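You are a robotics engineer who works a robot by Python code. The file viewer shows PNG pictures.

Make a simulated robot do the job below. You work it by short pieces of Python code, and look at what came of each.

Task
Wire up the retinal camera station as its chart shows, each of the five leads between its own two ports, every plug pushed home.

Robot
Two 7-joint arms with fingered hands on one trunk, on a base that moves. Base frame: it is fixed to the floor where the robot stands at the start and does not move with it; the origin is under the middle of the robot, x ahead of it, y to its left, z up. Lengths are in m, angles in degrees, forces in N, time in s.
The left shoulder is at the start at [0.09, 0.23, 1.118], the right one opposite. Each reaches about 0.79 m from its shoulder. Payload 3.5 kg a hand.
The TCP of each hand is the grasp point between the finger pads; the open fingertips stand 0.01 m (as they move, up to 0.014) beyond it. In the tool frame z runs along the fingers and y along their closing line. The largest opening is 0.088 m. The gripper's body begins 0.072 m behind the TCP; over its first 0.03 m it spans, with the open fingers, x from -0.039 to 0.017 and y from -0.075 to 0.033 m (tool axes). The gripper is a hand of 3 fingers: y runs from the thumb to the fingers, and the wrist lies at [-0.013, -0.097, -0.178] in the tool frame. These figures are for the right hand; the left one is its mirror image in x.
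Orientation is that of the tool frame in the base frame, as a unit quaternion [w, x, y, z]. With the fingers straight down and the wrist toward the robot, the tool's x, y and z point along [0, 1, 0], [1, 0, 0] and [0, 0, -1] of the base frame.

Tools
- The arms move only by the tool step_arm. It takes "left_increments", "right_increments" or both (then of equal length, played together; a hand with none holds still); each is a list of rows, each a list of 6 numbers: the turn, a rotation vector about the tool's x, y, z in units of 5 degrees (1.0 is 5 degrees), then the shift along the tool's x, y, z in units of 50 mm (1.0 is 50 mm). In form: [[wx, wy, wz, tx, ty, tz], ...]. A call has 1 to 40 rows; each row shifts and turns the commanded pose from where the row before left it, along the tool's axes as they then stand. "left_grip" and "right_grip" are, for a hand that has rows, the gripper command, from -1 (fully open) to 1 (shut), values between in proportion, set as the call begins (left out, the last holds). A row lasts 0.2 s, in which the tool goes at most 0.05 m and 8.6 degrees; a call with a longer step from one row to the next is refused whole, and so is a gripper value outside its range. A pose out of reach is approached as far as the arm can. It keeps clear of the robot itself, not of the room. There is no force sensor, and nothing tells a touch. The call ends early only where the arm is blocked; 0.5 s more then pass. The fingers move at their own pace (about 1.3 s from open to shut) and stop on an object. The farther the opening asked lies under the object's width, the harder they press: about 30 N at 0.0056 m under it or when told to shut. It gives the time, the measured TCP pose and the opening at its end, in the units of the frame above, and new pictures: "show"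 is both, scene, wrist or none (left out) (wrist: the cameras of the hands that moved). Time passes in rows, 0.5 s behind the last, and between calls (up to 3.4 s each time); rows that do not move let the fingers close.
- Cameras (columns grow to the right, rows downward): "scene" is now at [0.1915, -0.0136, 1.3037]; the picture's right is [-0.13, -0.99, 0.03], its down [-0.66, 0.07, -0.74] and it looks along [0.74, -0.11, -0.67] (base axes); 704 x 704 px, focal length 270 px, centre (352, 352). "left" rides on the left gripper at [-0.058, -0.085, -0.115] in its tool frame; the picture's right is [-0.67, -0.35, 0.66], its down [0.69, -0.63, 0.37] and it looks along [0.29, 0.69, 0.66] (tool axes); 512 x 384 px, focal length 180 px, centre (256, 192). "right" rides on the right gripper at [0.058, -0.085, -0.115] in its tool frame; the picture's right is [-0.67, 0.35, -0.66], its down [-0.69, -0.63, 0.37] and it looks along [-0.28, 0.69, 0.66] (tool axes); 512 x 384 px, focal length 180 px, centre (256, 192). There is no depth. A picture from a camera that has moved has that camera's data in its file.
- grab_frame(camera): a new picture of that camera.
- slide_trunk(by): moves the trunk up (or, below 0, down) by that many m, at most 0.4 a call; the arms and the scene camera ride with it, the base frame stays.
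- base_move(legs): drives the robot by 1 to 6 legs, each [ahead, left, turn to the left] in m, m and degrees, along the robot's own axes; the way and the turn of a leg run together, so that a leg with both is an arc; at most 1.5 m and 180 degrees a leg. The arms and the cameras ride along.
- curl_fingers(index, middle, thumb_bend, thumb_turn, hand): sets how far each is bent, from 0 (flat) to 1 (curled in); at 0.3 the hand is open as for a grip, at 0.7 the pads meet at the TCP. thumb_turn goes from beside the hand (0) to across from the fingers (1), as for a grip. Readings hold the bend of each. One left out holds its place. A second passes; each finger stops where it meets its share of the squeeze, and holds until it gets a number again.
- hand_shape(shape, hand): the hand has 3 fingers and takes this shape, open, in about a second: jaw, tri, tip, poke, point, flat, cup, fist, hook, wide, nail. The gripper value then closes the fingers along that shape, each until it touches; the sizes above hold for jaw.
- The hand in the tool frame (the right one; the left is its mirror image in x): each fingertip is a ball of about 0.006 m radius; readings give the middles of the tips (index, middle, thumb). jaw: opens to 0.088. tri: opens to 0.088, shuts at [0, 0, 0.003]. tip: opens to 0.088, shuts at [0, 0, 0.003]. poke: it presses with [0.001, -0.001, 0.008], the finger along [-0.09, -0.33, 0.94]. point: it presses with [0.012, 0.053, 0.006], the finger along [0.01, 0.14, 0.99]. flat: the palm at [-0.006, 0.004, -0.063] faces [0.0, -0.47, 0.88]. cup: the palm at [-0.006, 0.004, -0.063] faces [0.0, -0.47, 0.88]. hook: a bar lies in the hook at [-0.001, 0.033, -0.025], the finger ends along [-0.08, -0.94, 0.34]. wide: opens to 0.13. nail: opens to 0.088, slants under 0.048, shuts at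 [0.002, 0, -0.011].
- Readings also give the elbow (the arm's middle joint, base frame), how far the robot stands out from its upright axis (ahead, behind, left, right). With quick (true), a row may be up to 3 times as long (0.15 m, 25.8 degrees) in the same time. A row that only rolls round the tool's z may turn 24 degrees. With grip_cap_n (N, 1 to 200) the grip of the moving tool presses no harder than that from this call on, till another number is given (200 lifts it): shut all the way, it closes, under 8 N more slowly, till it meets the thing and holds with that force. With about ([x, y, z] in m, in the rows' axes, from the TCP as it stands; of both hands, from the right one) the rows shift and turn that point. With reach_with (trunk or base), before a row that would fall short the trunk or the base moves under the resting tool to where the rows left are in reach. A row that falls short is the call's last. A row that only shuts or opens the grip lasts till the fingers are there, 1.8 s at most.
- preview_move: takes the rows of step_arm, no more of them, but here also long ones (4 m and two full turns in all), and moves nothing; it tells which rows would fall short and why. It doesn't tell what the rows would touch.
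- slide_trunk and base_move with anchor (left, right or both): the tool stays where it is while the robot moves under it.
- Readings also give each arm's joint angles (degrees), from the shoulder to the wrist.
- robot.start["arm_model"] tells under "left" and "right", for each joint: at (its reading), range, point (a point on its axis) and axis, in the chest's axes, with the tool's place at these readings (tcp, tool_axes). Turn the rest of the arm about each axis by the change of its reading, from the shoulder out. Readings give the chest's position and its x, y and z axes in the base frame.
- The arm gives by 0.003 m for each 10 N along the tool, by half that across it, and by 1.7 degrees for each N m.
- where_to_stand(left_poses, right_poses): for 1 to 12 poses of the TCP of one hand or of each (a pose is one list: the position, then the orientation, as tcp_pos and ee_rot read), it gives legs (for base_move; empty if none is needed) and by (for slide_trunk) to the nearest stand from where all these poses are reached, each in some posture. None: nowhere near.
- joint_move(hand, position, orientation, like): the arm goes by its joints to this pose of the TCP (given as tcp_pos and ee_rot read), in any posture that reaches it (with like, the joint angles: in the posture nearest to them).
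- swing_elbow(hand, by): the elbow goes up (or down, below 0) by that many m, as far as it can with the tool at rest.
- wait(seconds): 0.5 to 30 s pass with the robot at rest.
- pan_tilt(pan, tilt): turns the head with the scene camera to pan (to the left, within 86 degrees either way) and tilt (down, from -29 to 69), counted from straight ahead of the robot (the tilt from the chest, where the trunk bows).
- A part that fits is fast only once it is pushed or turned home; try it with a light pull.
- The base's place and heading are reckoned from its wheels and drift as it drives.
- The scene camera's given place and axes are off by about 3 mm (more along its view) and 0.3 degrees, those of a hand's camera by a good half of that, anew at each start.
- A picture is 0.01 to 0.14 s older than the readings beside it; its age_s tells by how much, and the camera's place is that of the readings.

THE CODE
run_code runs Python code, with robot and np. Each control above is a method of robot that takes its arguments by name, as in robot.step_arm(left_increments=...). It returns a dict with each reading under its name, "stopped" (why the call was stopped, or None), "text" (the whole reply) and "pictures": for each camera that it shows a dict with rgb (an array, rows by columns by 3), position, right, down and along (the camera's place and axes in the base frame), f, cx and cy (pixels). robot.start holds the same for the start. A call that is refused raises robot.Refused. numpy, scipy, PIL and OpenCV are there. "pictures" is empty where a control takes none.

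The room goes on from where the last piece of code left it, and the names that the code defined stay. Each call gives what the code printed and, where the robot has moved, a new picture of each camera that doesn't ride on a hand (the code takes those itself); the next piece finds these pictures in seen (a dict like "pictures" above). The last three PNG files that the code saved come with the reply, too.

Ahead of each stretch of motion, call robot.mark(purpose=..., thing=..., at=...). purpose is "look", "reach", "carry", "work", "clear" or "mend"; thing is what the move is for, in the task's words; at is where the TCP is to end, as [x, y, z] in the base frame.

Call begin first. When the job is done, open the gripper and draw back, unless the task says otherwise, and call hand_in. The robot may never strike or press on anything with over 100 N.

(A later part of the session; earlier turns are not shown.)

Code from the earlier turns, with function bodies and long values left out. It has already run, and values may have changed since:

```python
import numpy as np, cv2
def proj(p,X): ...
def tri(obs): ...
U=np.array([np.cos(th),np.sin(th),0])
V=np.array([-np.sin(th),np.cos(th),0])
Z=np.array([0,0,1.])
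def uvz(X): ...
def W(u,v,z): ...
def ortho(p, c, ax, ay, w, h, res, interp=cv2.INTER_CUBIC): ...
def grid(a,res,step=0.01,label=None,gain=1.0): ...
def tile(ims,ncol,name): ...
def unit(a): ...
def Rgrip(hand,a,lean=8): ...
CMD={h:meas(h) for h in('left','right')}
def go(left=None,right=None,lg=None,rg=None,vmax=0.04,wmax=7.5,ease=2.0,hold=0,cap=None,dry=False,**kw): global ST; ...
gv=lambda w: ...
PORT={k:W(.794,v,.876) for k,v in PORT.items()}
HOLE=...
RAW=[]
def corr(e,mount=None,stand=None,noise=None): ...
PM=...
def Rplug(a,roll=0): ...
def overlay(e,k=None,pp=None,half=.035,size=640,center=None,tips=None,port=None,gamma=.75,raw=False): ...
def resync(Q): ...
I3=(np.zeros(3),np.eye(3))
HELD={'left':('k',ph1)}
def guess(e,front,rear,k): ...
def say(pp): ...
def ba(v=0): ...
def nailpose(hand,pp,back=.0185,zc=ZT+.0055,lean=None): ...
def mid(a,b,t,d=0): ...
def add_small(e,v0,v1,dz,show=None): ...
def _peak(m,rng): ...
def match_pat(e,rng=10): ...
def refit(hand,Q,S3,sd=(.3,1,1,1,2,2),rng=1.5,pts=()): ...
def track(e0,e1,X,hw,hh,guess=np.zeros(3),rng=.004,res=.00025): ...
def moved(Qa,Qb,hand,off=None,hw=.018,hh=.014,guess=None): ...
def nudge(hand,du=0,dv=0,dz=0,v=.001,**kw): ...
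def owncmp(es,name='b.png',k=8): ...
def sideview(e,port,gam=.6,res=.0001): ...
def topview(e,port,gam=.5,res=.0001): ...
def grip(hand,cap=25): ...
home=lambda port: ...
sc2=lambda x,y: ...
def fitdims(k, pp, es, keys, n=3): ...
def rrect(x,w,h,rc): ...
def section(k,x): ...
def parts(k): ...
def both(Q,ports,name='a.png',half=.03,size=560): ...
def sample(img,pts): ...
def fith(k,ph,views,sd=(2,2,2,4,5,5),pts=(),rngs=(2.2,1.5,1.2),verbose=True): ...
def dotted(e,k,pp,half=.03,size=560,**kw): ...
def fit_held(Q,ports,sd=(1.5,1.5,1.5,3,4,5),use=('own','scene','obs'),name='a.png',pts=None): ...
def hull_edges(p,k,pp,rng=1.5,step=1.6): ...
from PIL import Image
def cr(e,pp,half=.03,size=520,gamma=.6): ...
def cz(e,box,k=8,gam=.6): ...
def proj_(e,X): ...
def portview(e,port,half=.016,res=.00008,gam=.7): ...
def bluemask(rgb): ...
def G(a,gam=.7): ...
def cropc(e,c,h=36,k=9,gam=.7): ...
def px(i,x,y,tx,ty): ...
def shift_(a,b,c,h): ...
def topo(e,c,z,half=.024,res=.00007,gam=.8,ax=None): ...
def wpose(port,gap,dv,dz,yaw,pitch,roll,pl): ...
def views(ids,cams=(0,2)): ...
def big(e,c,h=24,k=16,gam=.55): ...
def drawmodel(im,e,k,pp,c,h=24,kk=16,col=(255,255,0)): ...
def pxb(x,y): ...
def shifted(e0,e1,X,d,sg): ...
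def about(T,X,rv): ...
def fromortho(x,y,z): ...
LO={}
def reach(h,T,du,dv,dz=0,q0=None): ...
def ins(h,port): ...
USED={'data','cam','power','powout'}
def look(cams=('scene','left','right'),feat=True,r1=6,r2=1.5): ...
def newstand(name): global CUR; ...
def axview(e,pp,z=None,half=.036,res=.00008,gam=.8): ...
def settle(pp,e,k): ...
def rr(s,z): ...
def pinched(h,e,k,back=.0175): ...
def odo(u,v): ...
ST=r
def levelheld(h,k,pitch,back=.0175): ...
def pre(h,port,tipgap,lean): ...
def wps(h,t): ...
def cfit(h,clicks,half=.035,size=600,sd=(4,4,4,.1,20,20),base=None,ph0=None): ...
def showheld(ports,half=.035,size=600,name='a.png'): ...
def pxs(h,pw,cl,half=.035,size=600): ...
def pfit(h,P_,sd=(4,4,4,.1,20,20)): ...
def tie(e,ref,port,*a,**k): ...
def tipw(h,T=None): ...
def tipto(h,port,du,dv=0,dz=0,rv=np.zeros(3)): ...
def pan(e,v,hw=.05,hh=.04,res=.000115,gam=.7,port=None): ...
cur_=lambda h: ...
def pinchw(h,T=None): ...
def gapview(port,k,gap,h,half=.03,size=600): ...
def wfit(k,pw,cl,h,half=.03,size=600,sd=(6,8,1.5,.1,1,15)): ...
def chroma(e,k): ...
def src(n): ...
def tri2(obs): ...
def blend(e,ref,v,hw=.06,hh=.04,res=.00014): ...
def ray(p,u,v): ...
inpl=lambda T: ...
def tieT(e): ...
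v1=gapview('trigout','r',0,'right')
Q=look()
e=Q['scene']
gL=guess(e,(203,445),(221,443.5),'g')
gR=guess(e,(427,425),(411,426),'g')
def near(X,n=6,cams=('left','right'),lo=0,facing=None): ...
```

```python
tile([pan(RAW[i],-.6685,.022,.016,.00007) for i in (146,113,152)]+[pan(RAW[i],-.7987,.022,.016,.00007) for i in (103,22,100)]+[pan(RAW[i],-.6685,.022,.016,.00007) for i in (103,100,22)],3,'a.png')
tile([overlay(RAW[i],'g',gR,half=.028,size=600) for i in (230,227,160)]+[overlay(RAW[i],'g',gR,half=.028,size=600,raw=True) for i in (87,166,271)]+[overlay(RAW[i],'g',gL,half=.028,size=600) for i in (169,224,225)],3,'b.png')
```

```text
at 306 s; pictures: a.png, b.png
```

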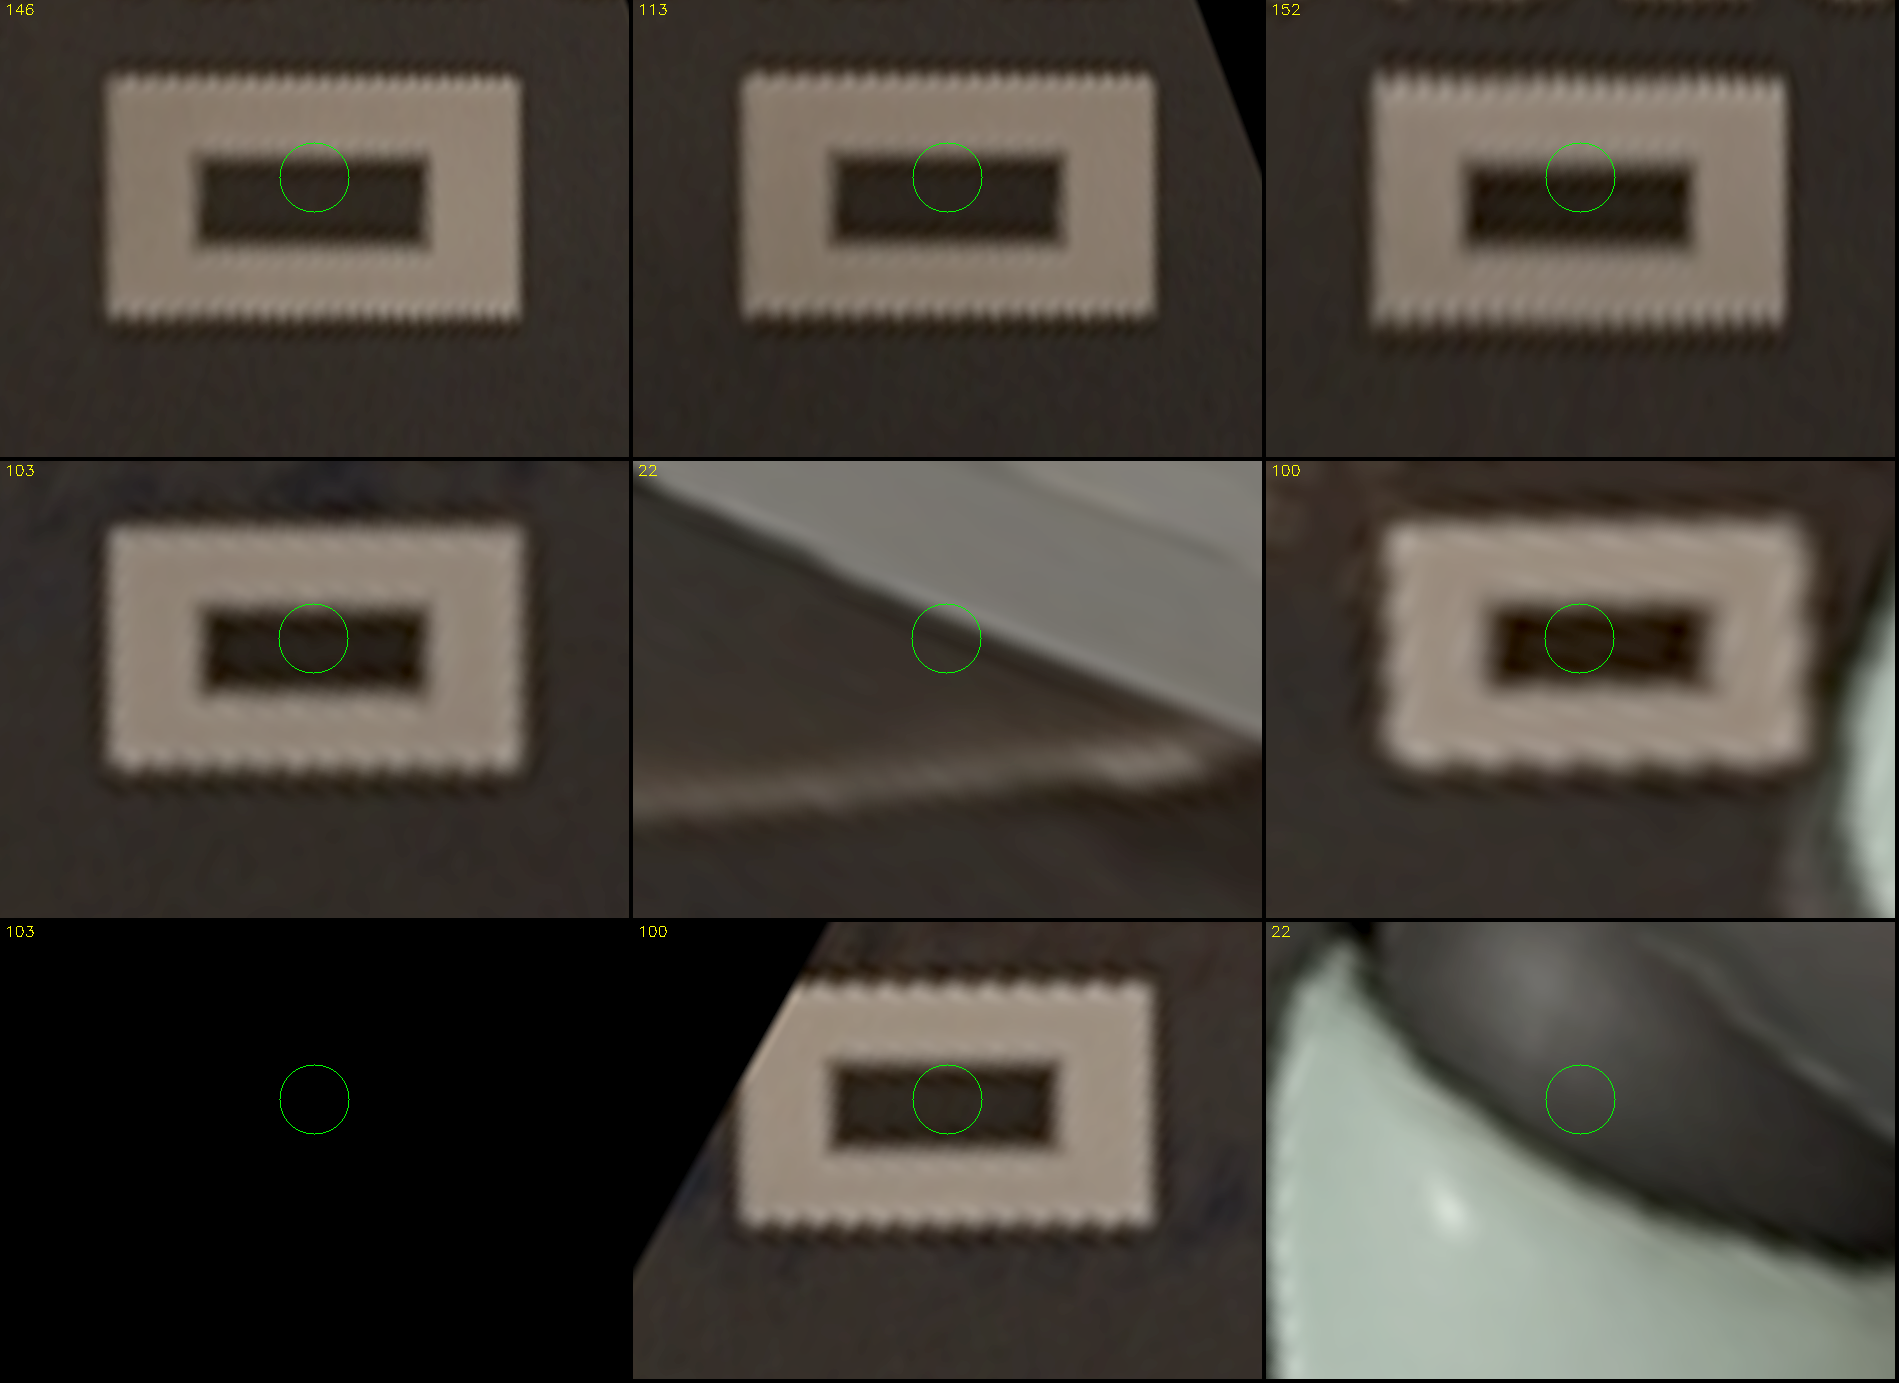

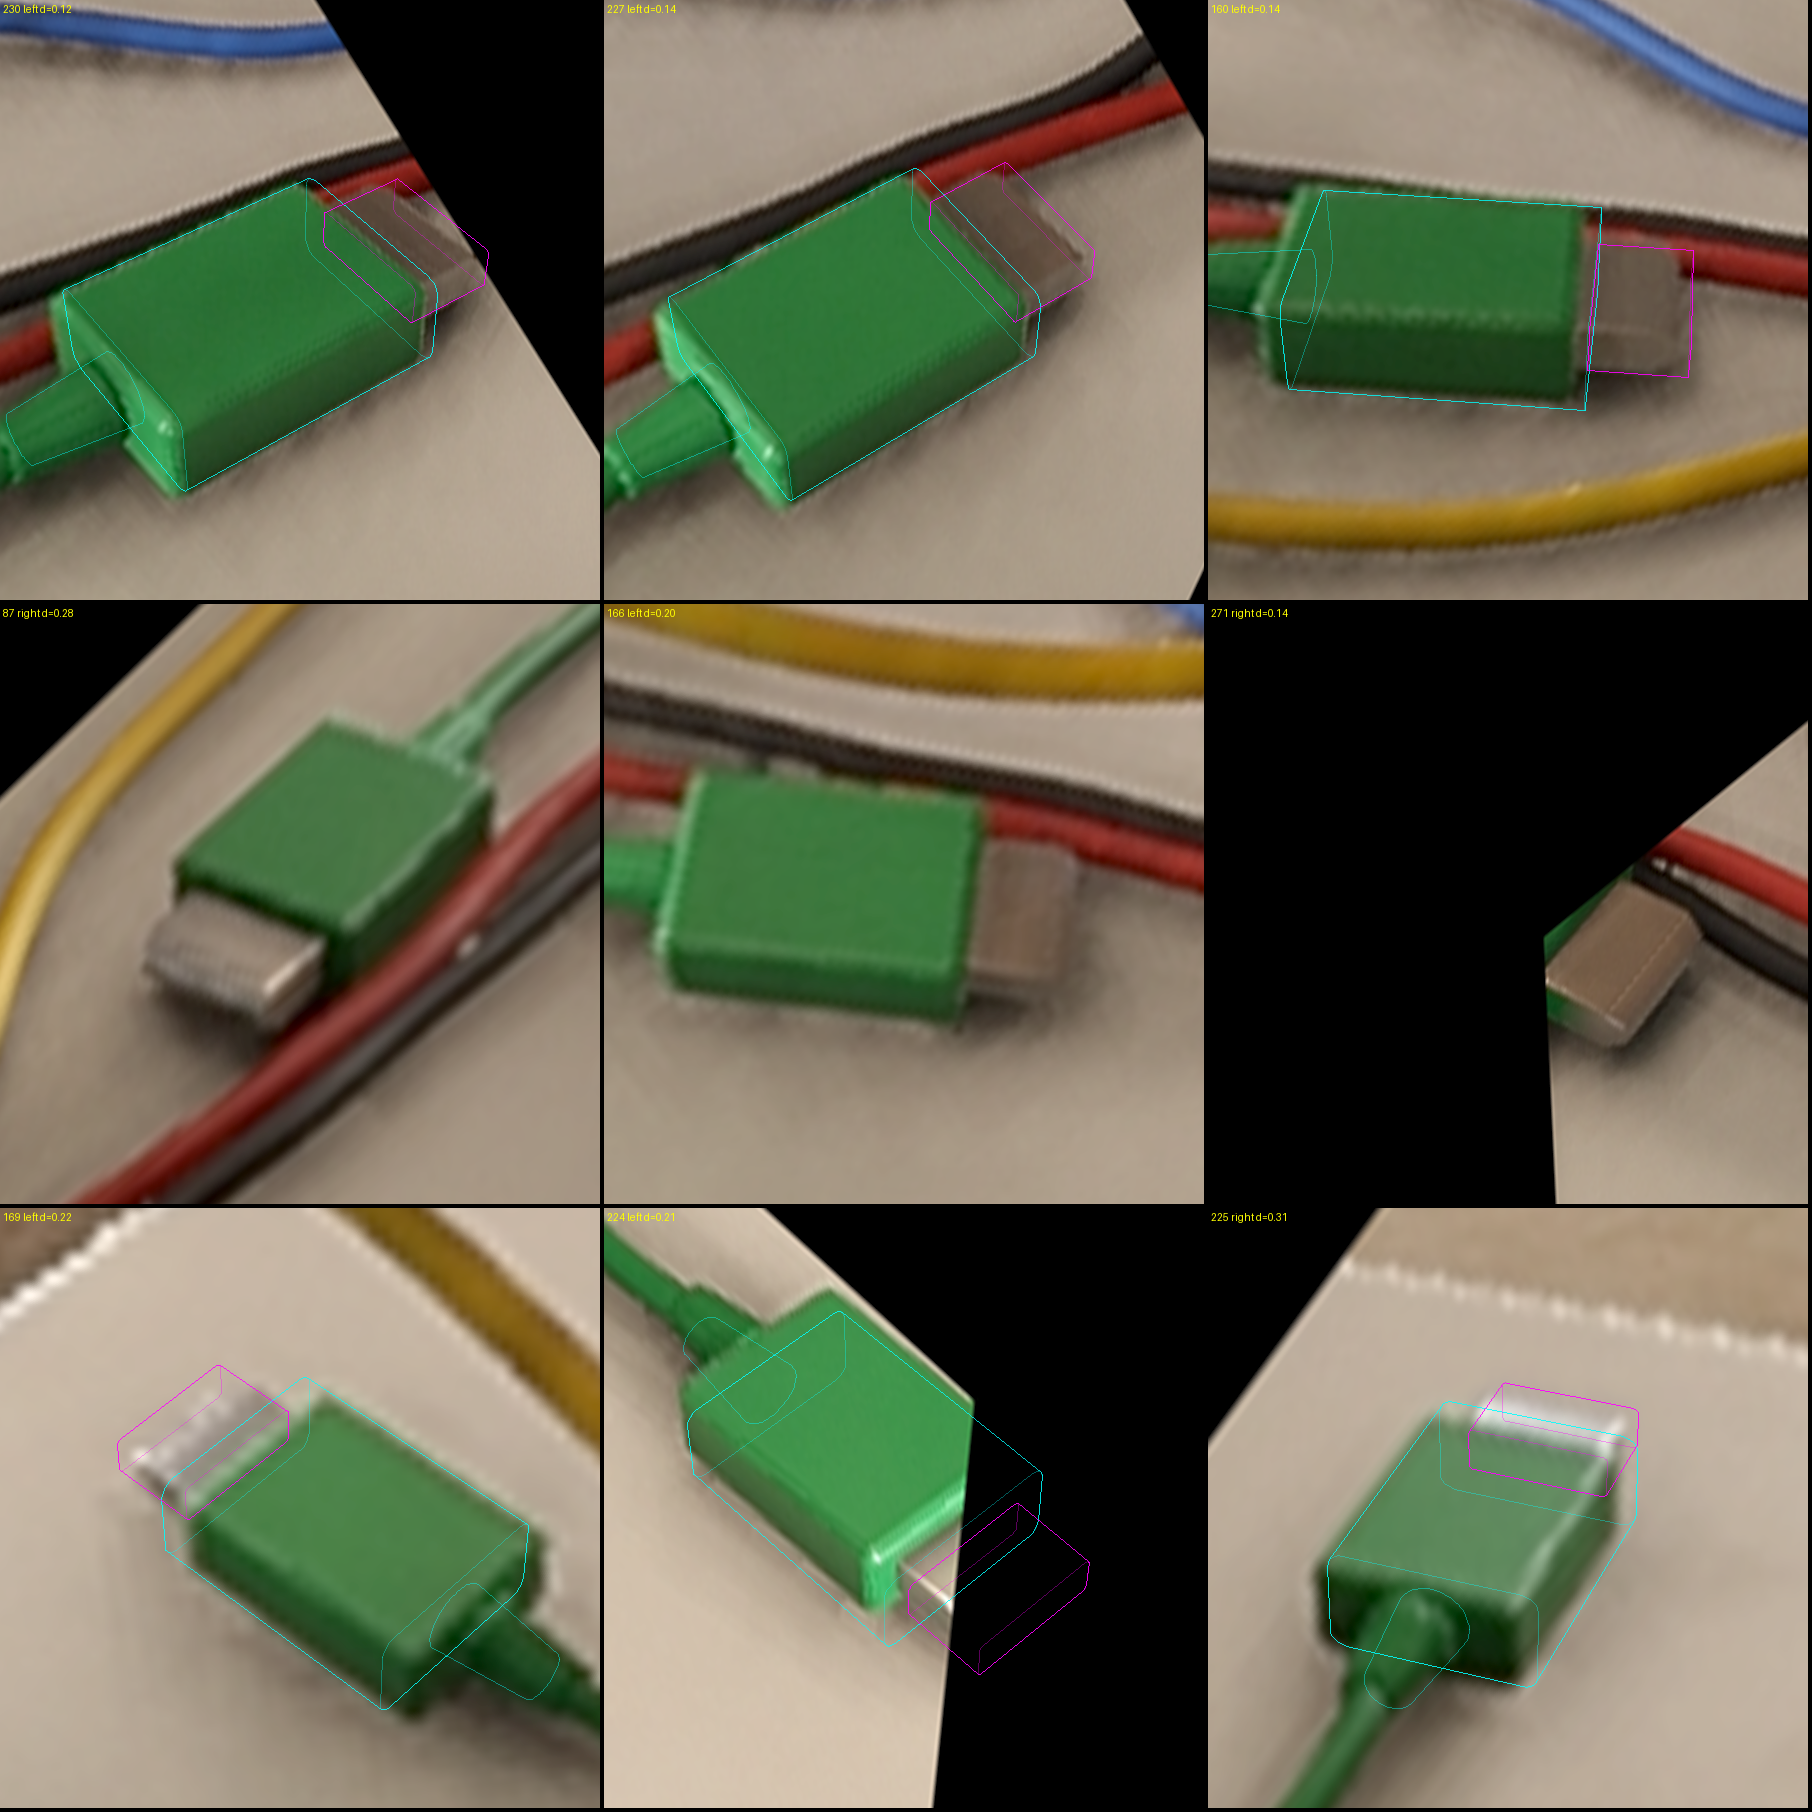

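```python
PM['g'].update(w=.0198,h=.0098,pl=.0094,pw=.0138,ph=.0045,sr=.0040,sr2=.003,cr=.0022)
gR0=(gR[0]-.002*gR[1][:,0]+.0008*Z,gR[1]); gL0=(gL[0]-.003*gL[1][:,0]+.0008*Z,gL[1])
g1=fitdims('g',gR0,[RAW[i] for i in (230,227,236,233,160,166)],['w','h'])
g1=fith('g',g1,[(RAW[i],I3) for i in (230,227,236,166,160)],sd=(2,2,1,1,1,3)); say(g1)
gL=fith('g',gL0,[(RAW[i],I3) for i in (169,225,173,265)],sd=(2,2,1,1,1,4)); say(gL)
gR=fith('g',g1,[(RAW[i],I3) for i in (297,300,299,296)],sd=(2,2,.3,.3,.3,4)); say(gR)
for k in ('cam','video','screen'): print(k,uvz(PORT[k]))
tile([overlay(RAW[i],'g',g1,half=.028,size=600) for i in (230,166,87)]+[overlay(RAW[i],'g',gL,half=.028,size=600) for i in (169,224,299)]+[overlay(RAW[i],'g',gR,half=.04,size=600) for i in (300,299,271)],3,'b.png')
sc=[i for i,e in enumerate(RAW) if e['cam']=='scene']; print([(i,uvz(corr(RAW[i])['position']).round(2).tolist()) for i in sc[:8]])
tile([grid(np.array(G(ortho(corr(RAW[i]),W(.4,-.7,0),-V,-U,1.8,1.4,.002))),.002,.1,label=str(i)) for i in (sc[0],sc[3],sc[8],299)],2,'a.png')
```

```text
g {'w': np.float64(20.2), 'h': np.float64(9.76)} rms 2.44
front [ 0.5697 -0.3267  0.8457] heading -90.8 pitch 0.0 roll 0.0
change [ 0.36  0.03 -0.22  1.68  0.07 -0.09] +- [0.07 0.1  0.14 0.42 0.23 0.15] tip sd [0.11 0.16] n [157, 127, 134, 65, 49] med [0.44, 0.46, 0.48, 0.39, 0.78]
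front [ 0.5697 -0.3271  0.8455] heading -90.9 pitch -0.1 roll 1.7
change [-0.63  0.44 -0.05  0.09  0.78  0.09] +- [0.18 0.09 0.14 0.49 0.33 0.22] tip sd [0.12 0.17] n [44, 48, 42, 28] med [0.35, 0.3, 0.34, 0.38]
front [0.5729 0.0821 0.8458] heading 89.2 pitch -0.8 roll 0.1
change [ 1.01 -0.27  0.25 -0.23  0.22 -0.3 ] +- [0.2  0.12 0.17 0.42 0.33 0.32] tip sd [0.15 0.2 ] n [36, 41, 34, 36] med [0.6, 0.46, 0.4, 0.35]
front [ 0.5694 -0.3281  0.8457] heading -91.2 pitch -0.3 roll 1.4
cam [ 0.7879 -0.5986  0.8825]
video [ 0.7876 -0.6685  0.8826]
screen [ 0.7871 -0.7986  0.8826]
[(0, [0.19, -0.05, 1.3]), (3, [0.38, -0.44, 1.3]), (6, [0.38, -0.44, 1.3]), (10, [0.38, -0.44, 1.3]), (12, [0.38, -0.44, 1.3]), (14, [0.38, -0.44, 1.3]), (15, [0.38, -0.44, 1.3]), (19, [0.38, -0.44, 1.3])]
at 306 s; pictures: b.png, a.png
```

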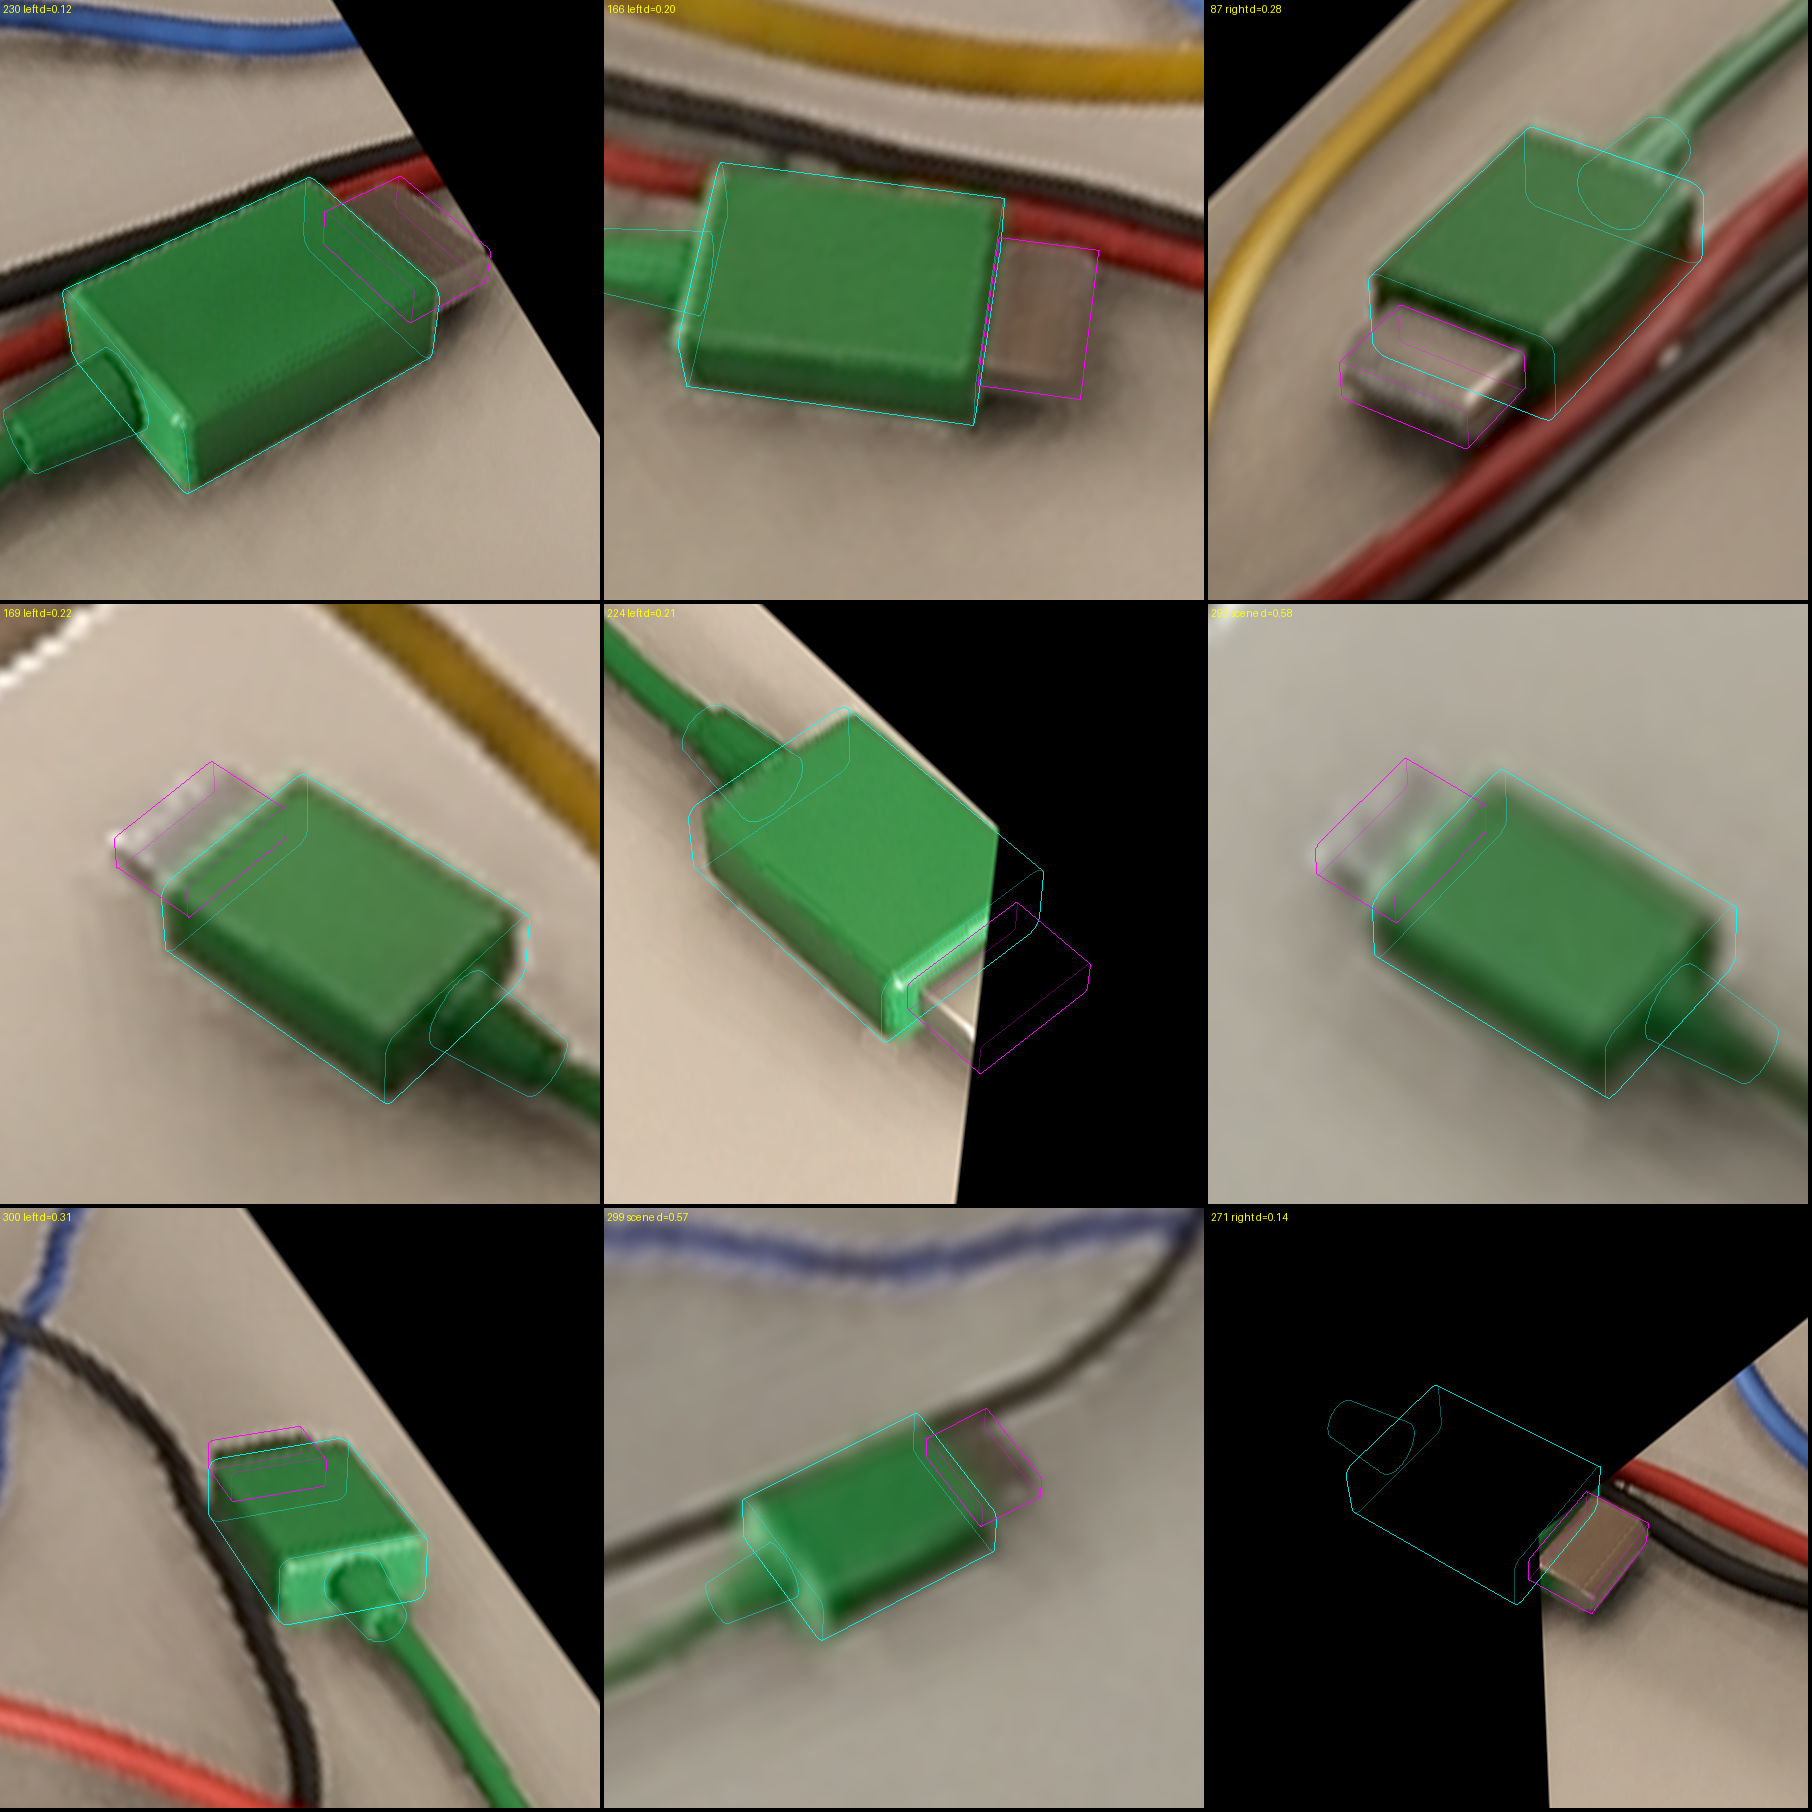

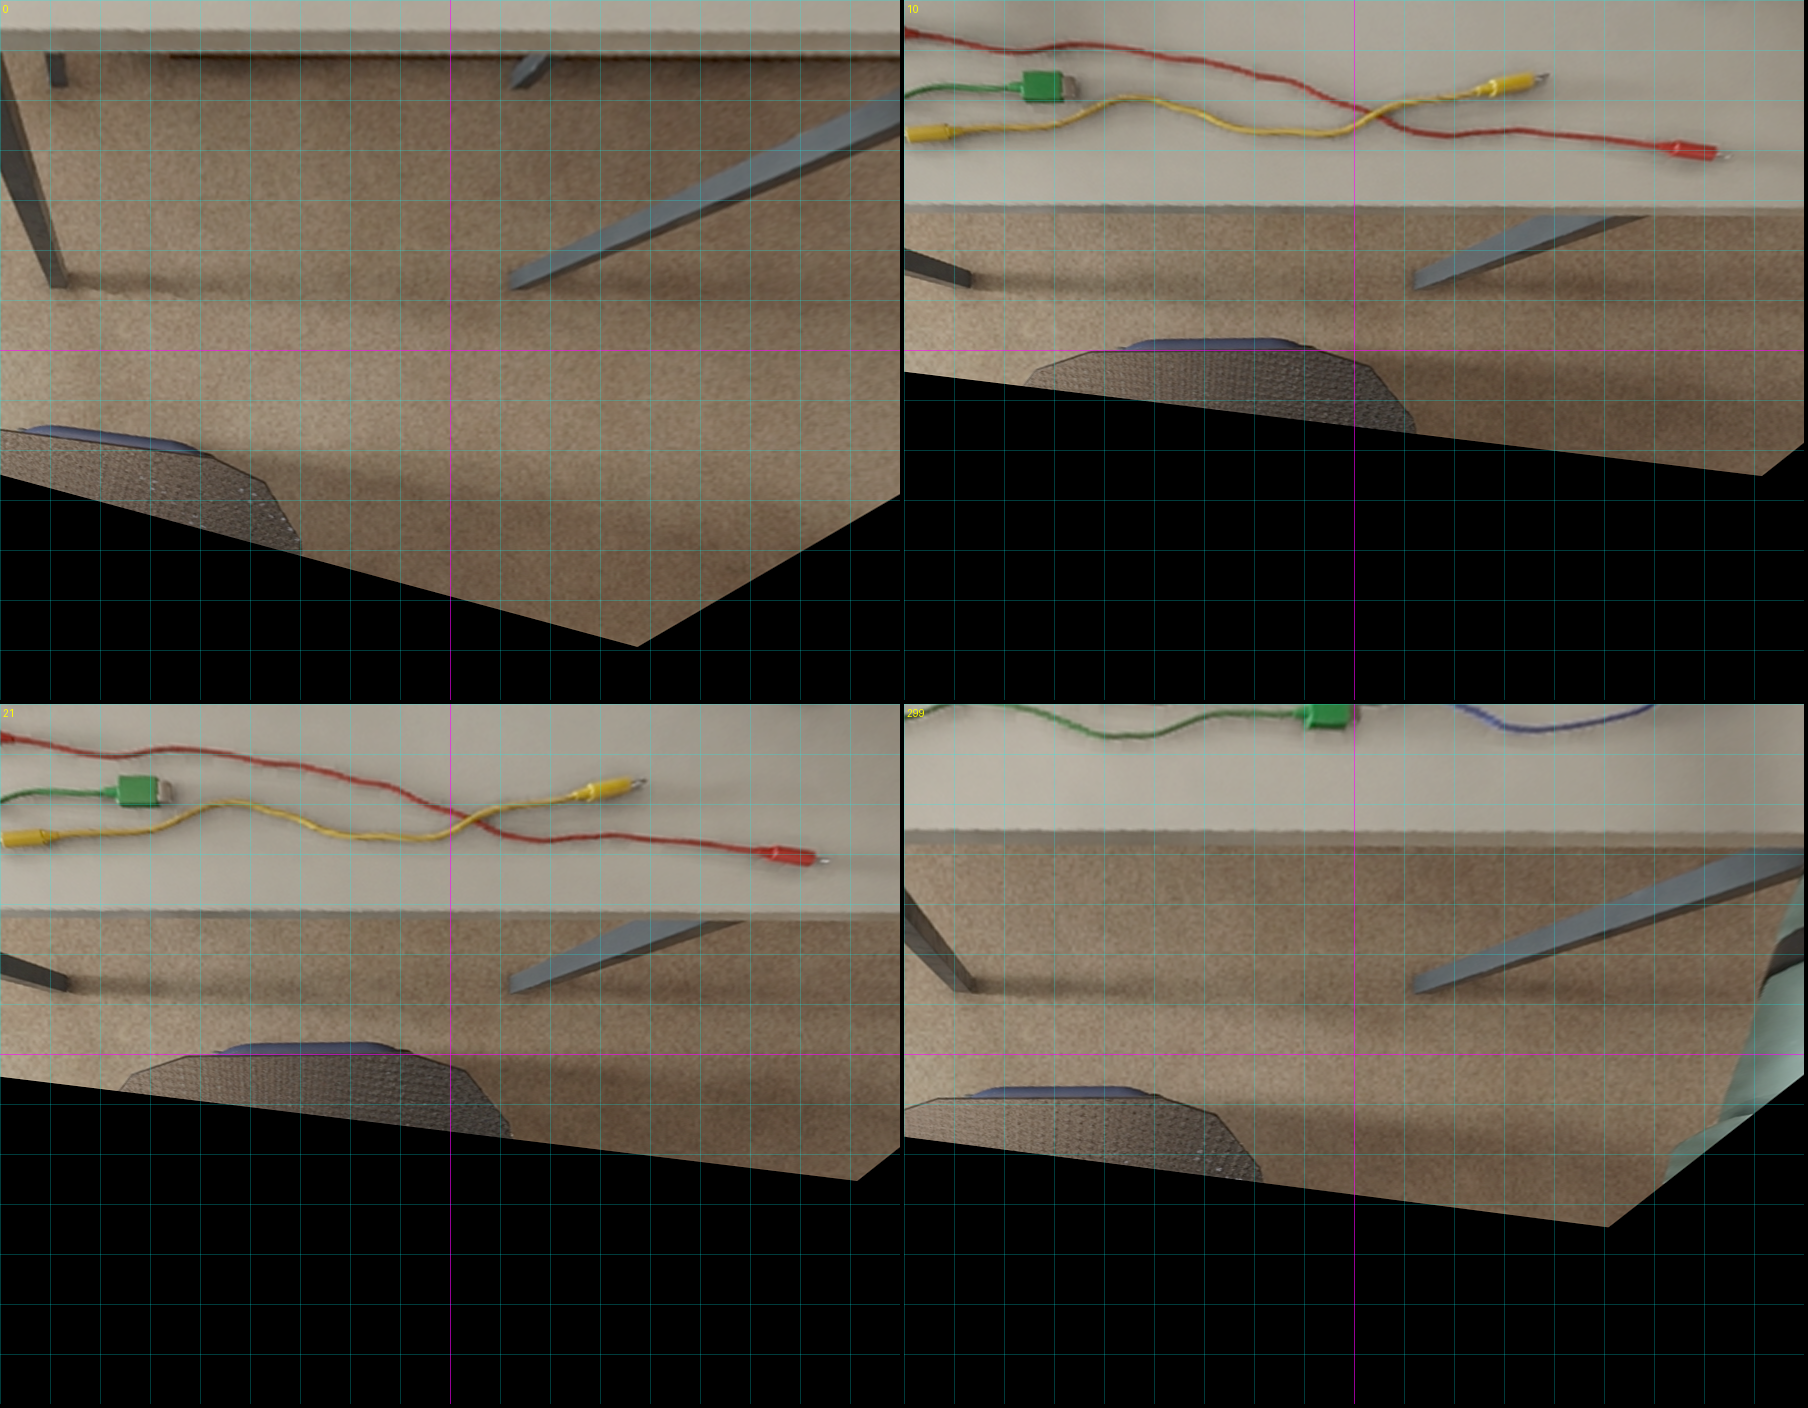

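```python
PM['g'].update(L=.0266,pl=.009)
flat=lambda pp,z:(np.r_[pp[0][:2],z],Rplug(unit(pp[1][:,0]*[1,1,0])))
gL=flat(gL,.8457); gR=flat(gR,.8457); LO['gL']=gL; LO['gR']=gR
TL=nailpose('left',gL,back=.018,zc=.8445,lean=19); TR=nailpose('right',gR,back=.018,zc=.8445,lean=19)
hovL=(TL[0]+.028*Z,TL[1]); hovR=(TR[0]+.028*Z,TR[1])
pl,Rl=CMD['left']; p0,R0=CMD['right']
upR=(p0+.045*Z-.022*U,R0)
l1=(W(.73,-.125,.925),mid((pl,Rl),hovL,.1)[1]); l2=(W(.63,.0,.915),mid((pl,Rl),hovL,.7)[1])
r2_=(W(.63,-.315,.915),mid(upR,hovR,.7)[1])
go(left=[l1,l2,hovL,TL],right=[upR,r2_,hovR,TR],dry=True)
# can the hands stand 130 mm apart at the panel?
A_=(W(.745,-.10,.93),Rgrip('left',U,16)); B_=(W(.745,-.23,.93),Rgrip('right',U,16))
go(left=[A_],right=[upR,B_],dry=True)
X,r_=tri([(corr(RAW[299]),574,229),(corr(RAW[0]),0,0)]) if False else (None,None)
tile([G(RAW[299]['raw']['rgb'][200:380,500:680]).resize((900,900),Image.BICUBIC),G(RAW[271]['raw']['rgb'][60:240,320:500]).resize((900,900),Image.BICUBIC)],2,'a.png')
```

```text
17 every row is in reach
left fingertips at the last pose, as now bent (base frame): [[0.575, 0.143, 0.844], [0.555, 0.138, 0.874], [0.539, 0.137, 0.845]]
right fingertips at the last pose, as now bent (base frame): [[0.615, -0.229, 0.843], [0.603, -0.229, 0.88], [0.597, -0.232, 0.845]]
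6 every row is in reach
left fingertips at the last pose, as now bent (base frame): [[0.75, -0.017, 0.94], [0.747, 0.004, 0.97], [0.744, 0.019, 0.941]]
right fingertips at the last pose, as now bent (base frame): [[0.762, -0.119, 0.939], [0.764, -0.131, 0.976], [0.765, -0.138, 0.941]]
at 306 s; pictures: scene, a.png
```

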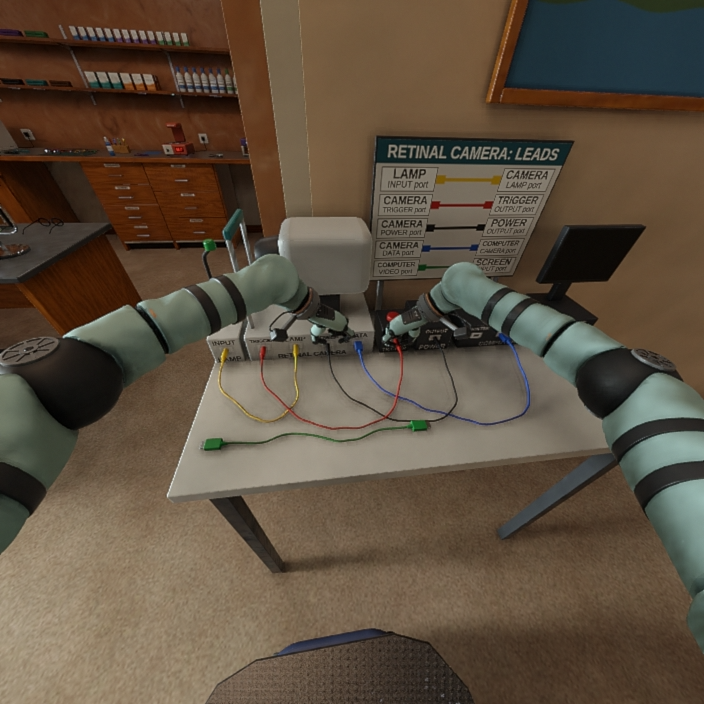

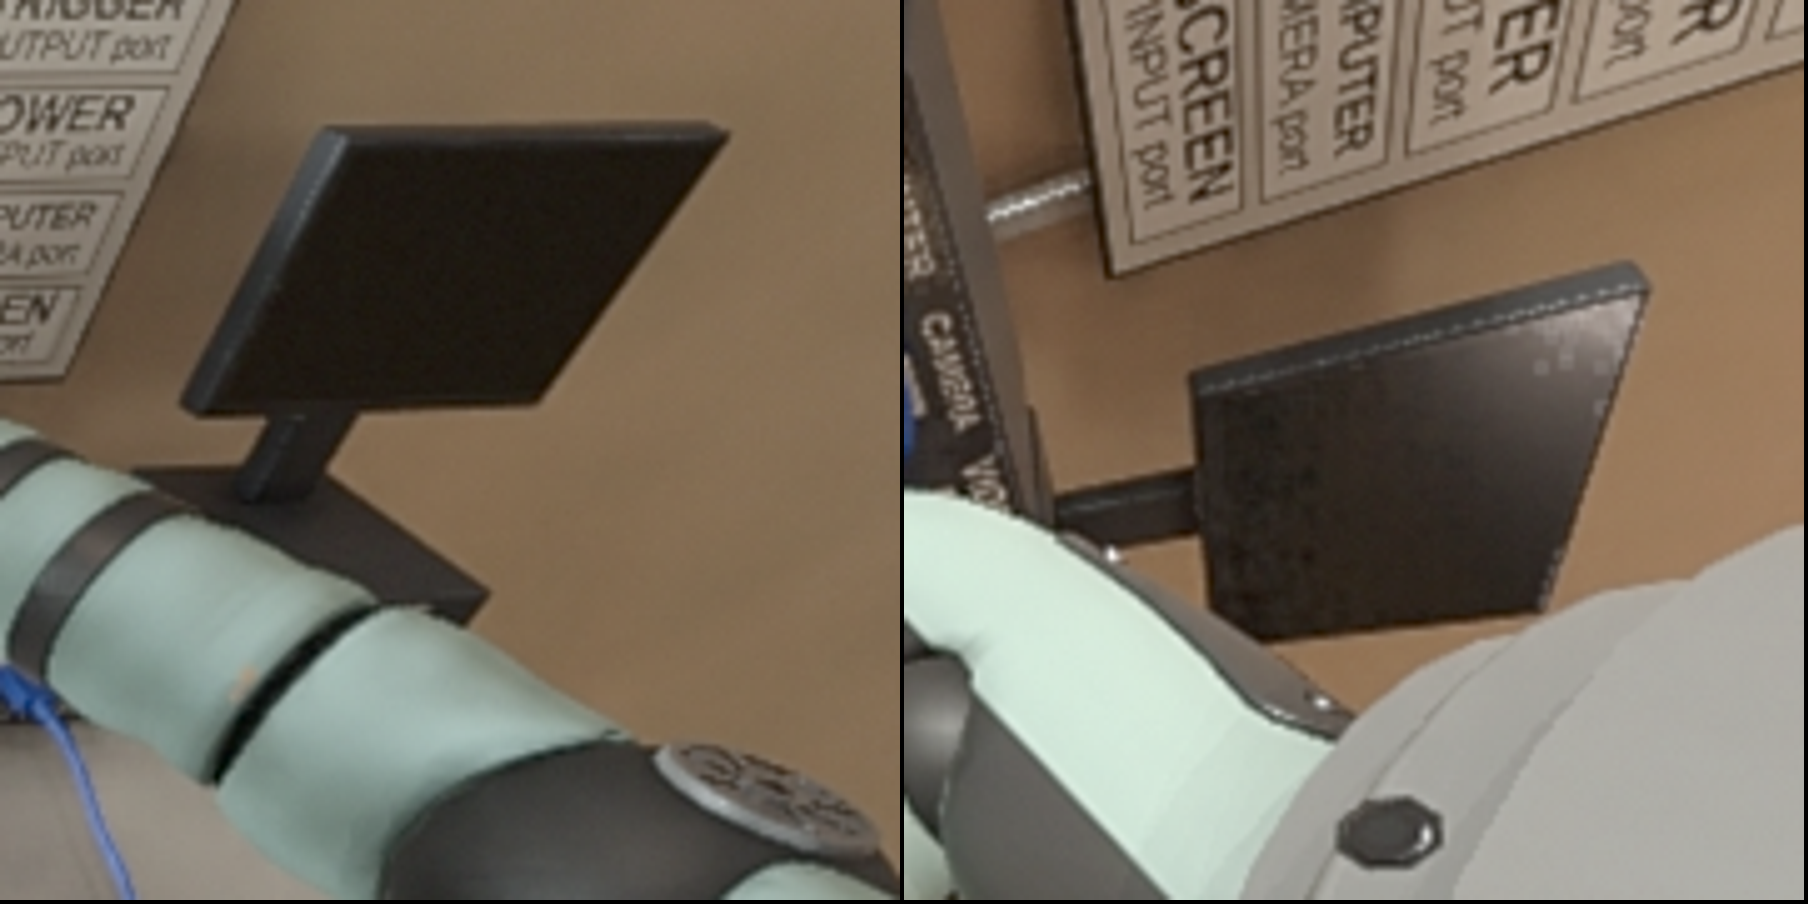

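```python
for nm,a,b in (('TL',(345,135),(1648-904,292)),('TR',(728,133),(1548-904,610)),('BL',(200,414),(1197-904,392))):
    X,r_=tri([(corr(RAW[299]),500+a[0]/5-.4,200+a[1]/5-.4),(corr(RAW[271]),320+b[0]/5-.4,60+b[1]/5-.4)]); print('monitor',nm,uvz(X).round(3),r_)
robot.mark(purpose='clear',thing='red lead at TRIGGER OUTPUT port',at=upR[0].tolist())
go(right=[CMD['right']],rg=gv(.024),cap=20,hold=2,ease=0)
go(right=[upR],left=[l1],vmax=.022,ease=1)
Q=look(r1=8,r2=3); ba(2); tile(gapview('trigout','r',0,'right'),3,'b.png')
robot.mark(purpose='reach',thing='green lead (both plugs)',at=TR[0].tolist())
go(left=[l2,hovL],right=[r2_,hovR],lg=gv(.031),rg=gv(.031),vmax=.04,wmax=7.5)
Q=look(r1=8,r2=3); ba(2)
tile([overlay(Q[c],'g',gL,half=.03,size=600) for c in ('left','right','scene')]+[overlay(Q[c],'g',gR,half=.03,size=600) for c in ('right','left','scene')]+[G(Q['left']['raw']['rgb']),G(Q['right']['raw']['rgb']),axview(Q['right'],gR,z=.8425,res=.00012)],3,'a.png')
```

```text
monitor TL [ 0.864 -0.704  1.12 ] [array([0.8, 0.1]), array([-0.2, -0.9])]
monitor TR [ 0.861 -0.895  1.12 ] [array([-0.1, -0. ]), array([0., 0.])]
monitor BL [ 0.866 -0.704  0.983] [array([-0.4, -0.1]), array([0.1, 0.3])]
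left uvz [ 0.7573 -0.1597  0.9091] err [-0.5  0.7  1. ] rot [ 0.1 -0.2  0.2] w 0.0235 q [ 98  26 -74  51 126 -62 -40]
right uvz [ 0.772  -0.3193  0.8745] err [-2.2 -0.9 -0.5] rot [ 0.2 -0.1 -0.1] w 0.025 q [ 82  50 -61  57 134 -75 -57]
t 307.2 stopped None
left uvz [ 0.7263 -0.1251  0.9259] err [-3.7 -0.1  0.9] rot [-0.2 -0.1  0.2] w 0.0235 q [100  39 -81  74 115 -53 -20]
right uvz [ 0.7498 -0.3185  0.9208] err [-2.4 -0.2  0.8] rot [ 0.2 -0.2 -0.1] w 0.025 q [ 84  57 -62  67 135 -75 -50]
t 308.6 stopped None
302 scene 41 0 ['printer(-0.1,0.2)', 'video(0.1,0.2)']
303 left 18 5 ['printer(-6.8,-0.5)']
304 right 0 13 []
303 s133 left 24 rms 0.04 [ 0.9  0.1 -1.   0.7  0.3  2.2]
304 s133 right 13 rms 0.03 [ 0.4 -0.3 -0.3 -0.  -0.2 -0.6]
left uvz [0.5711 0.0665 0.8635] err [-1.6 -3.2  1. ] rot [-0.2  0.1  0.2] w 0.0294 q [ 112   59 -111  130   78  -94  126]
right uvz [ 0.5689 -0.3158  0.8618] err [-0.8 -0.2 -0.7] rot [0.1 0.  0.3] w 0.0306 q [  94   64  -91  131   81 -110  125]
t 312.5 stopped None
305 scene 48 0 ['printer(-0.0,-0.2)', 'video(-0.0,-0.2)', 'screen(-0.1,-0.1)']
306 left 0 21 []
307 right 21 19 []
306 s134 left 21 rms 0.03 [-0.1 -0.2  0.1  0.4 -0.  -0.3]
307 s134 right 40 rms 0.03 [-0.7  0.5 -0.3  0.3 -0.5 -0.1]
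at 313 s; pictures: scene, b.png, a.png
```

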